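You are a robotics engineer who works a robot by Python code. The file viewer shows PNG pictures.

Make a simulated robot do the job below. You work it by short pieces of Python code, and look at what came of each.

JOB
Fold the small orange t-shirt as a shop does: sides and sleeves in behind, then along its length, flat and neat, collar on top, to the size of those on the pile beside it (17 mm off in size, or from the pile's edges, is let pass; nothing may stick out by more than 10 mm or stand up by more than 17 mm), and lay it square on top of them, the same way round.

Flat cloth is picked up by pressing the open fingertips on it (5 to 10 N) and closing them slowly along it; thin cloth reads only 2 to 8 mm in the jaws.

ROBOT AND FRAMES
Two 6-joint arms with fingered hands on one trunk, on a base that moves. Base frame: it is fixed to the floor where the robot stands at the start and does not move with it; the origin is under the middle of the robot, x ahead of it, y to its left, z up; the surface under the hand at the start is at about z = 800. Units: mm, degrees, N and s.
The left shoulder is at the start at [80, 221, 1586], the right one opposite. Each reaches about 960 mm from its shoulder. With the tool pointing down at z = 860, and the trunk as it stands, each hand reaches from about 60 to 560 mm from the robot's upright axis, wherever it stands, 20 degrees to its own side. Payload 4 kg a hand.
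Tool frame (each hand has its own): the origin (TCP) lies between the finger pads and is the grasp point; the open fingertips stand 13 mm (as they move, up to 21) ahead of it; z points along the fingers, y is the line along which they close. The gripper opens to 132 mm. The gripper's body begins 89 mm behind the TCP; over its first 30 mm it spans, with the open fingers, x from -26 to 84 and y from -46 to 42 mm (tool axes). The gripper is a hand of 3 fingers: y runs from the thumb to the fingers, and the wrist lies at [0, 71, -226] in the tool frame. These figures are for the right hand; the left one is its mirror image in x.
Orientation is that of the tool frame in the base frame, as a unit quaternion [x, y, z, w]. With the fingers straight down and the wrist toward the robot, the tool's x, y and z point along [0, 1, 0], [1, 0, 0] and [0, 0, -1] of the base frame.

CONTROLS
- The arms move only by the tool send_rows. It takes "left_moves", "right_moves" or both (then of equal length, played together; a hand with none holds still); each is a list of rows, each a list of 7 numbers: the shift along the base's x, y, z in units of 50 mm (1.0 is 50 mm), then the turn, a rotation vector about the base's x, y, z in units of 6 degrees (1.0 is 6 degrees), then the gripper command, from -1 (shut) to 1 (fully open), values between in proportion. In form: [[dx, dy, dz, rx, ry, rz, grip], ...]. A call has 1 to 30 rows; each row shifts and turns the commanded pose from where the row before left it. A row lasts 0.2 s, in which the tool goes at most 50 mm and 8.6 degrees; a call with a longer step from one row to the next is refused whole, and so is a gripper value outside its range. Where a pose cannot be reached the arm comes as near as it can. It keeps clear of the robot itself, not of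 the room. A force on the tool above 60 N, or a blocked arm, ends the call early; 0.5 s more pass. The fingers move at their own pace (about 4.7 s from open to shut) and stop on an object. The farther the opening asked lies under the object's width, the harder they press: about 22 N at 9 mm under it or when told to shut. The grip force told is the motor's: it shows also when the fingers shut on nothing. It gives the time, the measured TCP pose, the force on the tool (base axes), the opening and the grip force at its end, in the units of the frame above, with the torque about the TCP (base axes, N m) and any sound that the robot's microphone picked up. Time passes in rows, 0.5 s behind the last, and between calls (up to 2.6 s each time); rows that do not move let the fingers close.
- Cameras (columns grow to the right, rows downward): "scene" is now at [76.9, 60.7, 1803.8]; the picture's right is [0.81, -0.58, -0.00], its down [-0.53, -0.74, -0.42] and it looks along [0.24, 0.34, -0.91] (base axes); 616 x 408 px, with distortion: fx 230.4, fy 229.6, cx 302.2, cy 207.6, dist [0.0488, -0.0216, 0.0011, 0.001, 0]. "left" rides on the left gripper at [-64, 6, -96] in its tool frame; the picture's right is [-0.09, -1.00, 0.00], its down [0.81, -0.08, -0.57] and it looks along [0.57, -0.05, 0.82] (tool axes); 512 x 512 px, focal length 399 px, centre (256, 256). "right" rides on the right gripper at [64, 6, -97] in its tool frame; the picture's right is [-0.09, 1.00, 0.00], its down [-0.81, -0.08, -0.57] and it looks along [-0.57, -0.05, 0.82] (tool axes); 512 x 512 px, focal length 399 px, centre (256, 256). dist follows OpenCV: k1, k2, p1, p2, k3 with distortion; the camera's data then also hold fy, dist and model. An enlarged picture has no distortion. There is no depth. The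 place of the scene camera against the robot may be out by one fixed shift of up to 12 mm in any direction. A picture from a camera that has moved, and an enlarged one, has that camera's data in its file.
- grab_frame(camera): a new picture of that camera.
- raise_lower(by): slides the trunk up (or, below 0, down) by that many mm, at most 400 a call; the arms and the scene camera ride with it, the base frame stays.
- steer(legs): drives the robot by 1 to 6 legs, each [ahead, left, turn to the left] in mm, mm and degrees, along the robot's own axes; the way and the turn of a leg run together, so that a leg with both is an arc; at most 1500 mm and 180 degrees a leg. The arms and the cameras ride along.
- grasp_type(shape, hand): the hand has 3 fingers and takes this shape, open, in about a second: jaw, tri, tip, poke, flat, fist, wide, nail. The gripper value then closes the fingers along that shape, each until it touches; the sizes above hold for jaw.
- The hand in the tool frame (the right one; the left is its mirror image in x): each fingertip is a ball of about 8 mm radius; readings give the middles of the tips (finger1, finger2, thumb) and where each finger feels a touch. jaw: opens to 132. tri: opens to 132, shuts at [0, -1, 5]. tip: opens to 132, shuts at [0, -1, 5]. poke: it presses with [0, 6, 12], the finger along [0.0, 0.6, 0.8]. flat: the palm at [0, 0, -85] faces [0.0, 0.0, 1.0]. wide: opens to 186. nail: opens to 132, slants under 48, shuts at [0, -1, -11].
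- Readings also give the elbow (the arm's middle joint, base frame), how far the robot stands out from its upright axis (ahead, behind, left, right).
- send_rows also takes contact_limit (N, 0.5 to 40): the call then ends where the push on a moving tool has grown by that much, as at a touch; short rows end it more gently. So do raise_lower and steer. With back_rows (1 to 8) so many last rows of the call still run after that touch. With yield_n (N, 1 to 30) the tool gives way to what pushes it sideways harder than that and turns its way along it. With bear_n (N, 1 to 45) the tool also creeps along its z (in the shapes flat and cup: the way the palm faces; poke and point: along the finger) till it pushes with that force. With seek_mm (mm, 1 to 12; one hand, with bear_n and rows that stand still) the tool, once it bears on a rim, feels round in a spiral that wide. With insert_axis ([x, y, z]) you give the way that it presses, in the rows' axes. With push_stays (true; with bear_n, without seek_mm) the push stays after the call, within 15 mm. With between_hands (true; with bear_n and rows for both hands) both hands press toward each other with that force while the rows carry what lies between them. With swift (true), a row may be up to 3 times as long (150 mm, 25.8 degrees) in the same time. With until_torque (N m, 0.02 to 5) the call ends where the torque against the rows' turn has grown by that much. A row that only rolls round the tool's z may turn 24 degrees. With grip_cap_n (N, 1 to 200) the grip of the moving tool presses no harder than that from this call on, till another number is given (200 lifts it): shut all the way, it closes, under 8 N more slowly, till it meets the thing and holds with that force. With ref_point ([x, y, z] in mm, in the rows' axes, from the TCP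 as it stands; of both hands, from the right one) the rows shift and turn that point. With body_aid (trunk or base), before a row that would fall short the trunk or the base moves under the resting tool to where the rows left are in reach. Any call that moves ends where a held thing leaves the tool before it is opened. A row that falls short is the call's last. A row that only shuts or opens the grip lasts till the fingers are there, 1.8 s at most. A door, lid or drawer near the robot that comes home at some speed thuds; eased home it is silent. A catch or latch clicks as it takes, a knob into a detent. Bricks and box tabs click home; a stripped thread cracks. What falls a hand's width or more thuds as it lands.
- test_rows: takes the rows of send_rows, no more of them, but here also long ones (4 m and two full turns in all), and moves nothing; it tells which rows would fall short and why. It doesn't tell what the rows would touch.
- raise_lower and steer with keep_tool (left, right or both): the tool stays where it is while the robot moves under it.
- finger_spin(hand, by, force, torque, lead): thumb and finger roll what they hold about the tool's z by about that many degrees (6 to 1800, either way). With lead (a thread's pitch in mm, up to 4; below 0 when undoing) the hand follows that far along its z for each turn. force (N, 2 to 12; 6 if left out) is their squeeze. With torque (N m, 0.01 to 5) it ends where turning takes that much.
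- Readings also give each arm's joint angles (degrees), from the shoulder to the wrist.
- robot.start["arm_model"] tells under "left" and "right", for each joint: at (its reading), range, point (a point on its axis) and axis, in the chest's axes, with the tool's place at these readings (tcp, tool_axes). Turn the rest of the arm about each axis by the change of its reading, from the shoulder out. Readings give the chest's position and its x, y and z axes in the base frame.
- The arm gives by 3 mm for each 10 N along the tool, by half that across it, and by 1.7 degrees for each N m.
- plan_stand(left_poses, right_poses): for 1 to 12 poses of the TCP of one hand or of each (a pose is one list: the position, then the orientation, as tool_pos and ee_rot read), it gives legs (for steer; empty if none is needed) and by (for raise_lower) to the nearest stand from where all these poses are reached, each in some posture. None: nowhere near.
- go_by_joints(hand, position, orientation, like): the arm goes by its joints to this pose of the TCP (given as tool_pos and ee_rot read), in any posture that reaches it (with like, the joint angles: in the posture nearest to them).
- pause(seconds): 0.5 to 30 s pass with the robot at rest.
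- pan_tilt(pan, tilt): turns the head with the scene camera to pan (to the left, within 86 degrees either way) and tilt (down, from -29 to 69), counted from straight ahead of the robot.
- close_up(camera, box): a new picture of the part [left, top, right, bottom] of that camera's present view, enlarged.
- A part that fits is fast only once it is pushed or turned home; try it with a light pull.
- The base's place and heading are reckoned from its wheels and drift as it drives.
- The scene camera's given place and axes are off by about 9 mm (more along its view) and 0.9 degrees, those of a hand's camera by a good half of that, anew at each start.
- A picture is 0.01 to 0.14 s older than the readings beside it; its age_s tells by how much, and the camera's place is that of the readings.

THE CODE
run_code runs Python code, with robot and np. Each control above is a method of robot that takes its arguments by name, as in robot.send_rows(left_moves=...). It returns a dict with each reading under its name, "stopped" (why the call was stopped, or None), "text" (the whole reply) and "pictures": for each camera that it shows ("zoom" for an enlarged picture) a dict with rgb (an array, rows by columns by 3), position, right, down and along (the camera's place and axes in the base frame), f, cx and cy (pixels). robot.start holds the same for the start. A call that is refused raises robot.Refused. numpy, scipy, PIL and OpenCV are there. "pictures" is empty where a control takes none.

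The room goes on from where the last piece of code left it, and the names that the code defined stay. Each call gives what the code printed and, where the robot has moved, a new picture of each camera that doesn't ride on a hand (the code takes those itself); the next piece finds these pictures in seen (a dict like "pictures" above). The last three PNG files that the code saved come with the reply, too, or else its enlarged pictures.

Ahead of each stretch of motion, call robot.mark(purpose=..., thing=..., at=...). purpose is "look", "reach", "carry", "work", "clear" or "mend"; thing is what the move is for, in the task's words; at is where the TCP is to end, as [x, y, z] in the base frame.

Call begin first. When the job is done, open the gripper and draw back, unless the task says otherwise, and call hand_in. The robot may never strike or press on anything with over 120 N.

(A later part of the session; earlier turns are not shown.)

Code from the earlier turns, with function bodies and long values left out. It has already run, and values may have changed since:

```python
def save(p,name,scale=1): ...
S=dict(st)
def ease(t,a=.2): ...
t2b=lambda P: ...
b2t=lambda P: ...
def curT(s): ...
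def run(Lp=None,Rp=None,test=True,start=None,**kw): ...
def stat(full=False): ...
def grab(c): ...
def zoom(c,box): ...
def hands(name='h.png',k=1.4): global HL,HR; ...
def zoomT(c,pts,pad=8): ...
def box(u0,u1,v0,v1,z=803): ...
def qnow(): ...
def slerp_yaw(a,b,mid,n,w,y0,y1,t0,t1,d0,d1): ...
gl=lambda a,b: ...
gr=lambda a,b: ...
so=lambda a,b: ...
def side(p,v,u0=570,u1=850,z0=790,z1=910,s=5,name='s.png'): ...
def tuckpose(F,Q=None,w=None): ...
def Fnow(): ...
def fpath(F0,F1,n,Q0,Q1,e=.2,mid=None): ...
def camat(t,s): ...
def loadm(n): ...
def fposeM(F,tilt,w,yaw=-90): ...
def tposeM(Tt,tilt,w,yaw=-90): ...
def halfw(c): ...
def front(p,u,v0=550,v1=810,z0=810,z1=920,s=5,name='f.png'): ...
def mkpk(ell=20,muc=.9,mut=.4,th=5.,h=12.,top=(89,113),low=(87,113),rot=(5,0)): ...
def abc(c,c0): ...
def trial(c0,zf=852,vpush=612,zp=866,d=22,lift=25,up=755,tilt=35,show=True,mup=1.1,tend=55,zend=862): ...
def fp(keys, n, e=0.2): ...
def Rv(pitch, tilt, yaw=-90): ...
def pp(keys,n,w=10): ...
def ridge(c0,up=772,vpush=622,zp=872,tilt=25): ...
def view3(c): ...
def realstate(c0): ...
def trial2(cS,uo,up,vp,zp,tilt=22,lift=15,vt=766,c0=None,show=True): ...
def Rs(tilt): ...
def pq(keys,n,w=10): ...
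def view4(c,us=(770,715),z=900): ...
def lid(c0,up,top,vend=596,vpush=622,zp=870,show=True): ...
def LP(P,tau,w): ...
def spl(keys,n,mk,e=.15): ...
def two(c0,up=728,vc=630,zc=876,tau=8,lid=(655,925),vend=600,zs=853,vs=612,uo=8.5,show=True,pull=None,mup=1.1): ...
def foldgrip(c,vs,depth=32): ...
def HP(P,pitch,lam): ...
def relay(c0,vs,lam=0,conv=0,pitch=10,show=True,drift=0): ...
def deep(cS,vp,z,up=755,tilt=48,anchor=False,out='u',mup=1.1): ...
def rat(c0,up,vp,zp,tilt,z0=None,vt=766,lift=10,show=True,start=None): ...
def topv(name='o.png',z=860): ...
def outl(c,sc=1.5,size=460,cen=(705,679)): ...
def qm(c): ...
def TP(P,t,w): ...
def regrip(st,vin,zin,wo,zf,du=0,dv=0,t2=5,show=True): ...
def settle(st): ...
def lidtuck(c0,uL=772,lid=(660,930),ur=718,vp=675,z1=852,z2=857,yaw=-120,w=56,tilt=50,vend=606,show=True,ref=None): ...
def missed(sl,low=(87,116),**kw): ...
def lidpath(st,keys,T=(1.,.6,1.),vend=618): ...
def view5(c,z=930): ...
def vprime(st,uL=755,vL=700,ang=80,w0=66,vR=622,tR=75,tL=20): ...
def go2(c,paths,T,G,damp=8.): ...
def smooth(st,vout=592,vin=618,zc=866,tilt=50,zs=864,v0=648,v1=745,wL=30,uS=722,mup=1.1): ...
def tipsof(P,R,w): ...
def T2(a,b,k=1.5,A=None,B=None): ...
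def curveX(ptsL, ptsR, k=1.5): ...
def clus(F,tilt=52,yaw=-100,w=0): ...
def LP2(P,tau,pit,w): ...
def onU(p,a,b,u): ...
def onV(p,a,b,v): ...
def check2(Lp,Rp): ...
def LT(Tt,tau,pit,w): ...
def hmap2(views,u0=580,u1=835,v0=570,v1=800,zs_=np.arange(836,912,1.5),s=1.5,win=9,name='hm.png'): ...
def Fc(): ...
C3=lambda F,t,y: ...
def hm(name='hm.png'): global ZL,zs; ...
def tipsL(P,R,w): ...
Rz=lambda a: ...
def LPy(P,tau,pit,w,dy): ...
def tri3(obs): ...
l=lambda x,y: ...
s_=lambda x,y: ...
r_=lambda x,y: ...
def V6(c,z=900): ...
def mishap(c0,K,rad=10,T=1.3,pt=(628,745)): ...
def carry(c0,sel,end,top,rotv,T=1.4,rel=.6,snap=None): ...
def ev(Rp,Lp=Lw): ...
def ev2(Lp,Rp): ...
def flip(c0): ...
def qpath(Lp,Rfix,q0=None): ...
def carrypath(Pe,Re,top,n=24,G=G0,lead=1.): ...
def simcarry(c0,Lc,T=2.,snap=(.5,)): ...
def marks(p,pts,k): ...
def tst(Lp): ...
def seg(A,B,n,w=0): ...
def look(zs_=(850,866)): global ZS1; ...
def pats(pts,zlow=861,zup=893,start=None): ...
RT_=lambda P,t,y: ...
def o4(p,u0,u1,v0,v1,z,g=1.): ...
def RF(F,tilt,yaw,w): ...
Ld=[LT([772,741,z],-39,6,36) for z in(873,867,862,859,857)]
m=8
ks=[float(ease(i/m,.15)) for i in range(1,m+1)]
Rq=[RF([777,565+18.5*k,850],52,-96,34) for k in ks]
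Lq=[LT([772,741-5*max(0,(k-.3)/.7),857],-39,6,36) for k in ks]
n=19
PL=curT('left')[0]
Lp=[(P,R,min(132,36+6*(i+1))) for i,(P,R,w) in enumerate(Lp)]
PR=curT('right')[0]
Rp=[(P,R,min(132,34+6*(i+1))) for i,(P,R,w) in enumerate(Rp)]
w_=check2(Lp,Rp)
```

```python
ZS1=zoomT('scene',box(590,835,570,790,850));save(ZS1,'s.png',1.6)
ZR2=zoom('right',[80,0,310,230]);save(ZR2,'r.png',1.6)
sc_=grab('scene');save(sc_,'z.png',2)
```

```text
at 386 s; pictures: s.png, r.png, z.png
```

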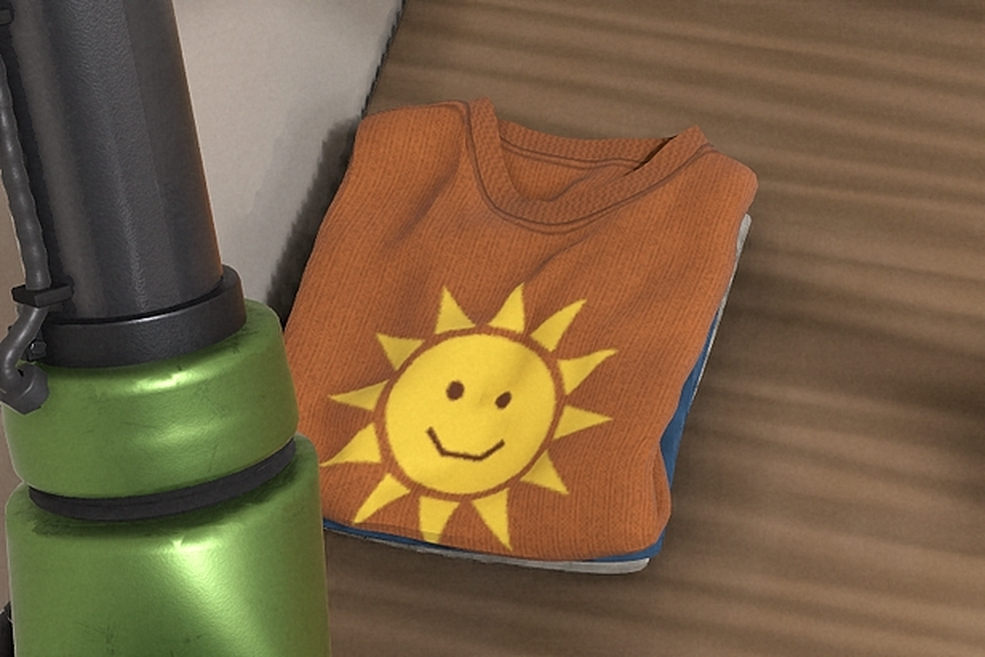

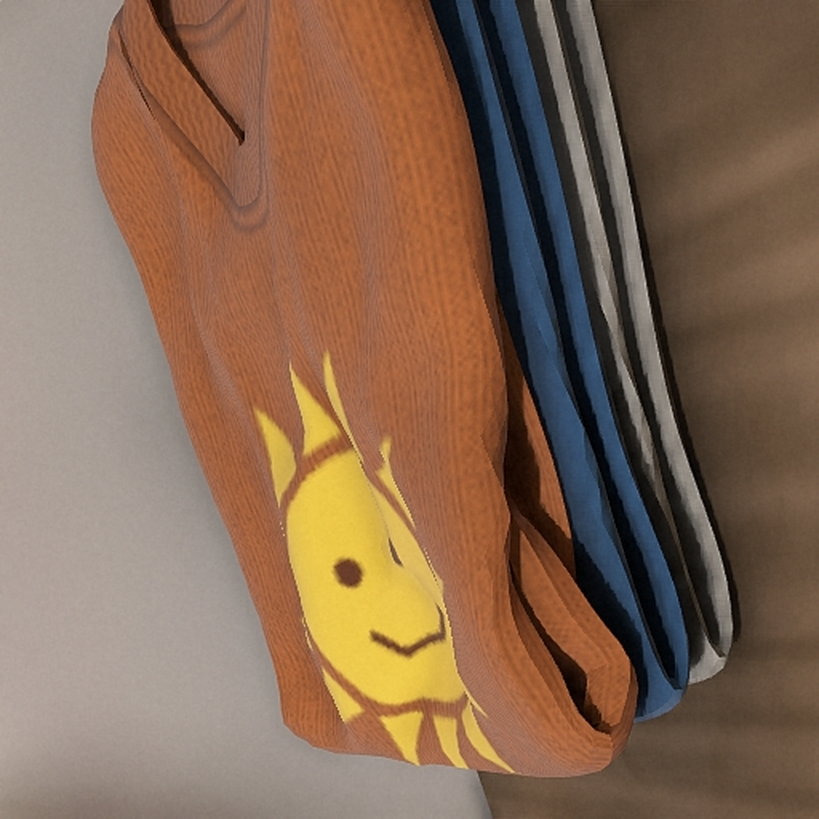

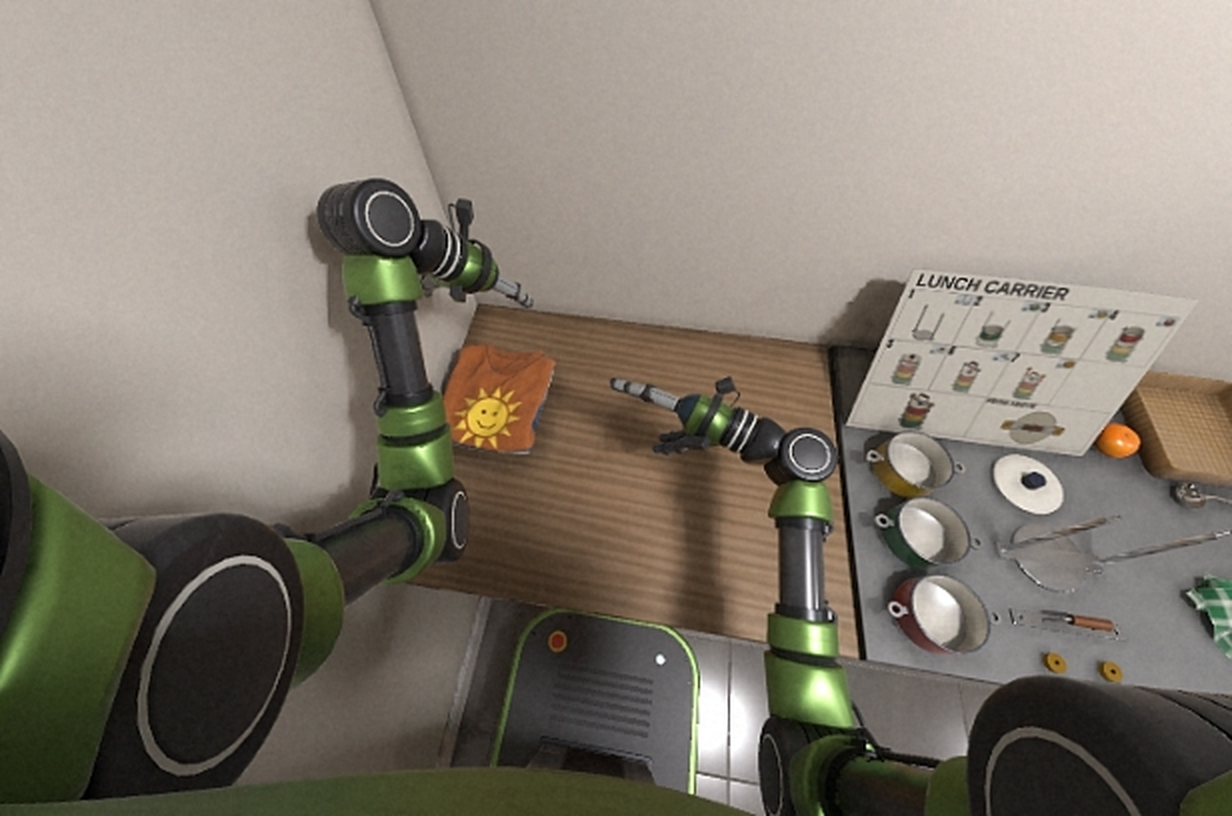

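Request:
hand_in()

```text
Handed in.
```

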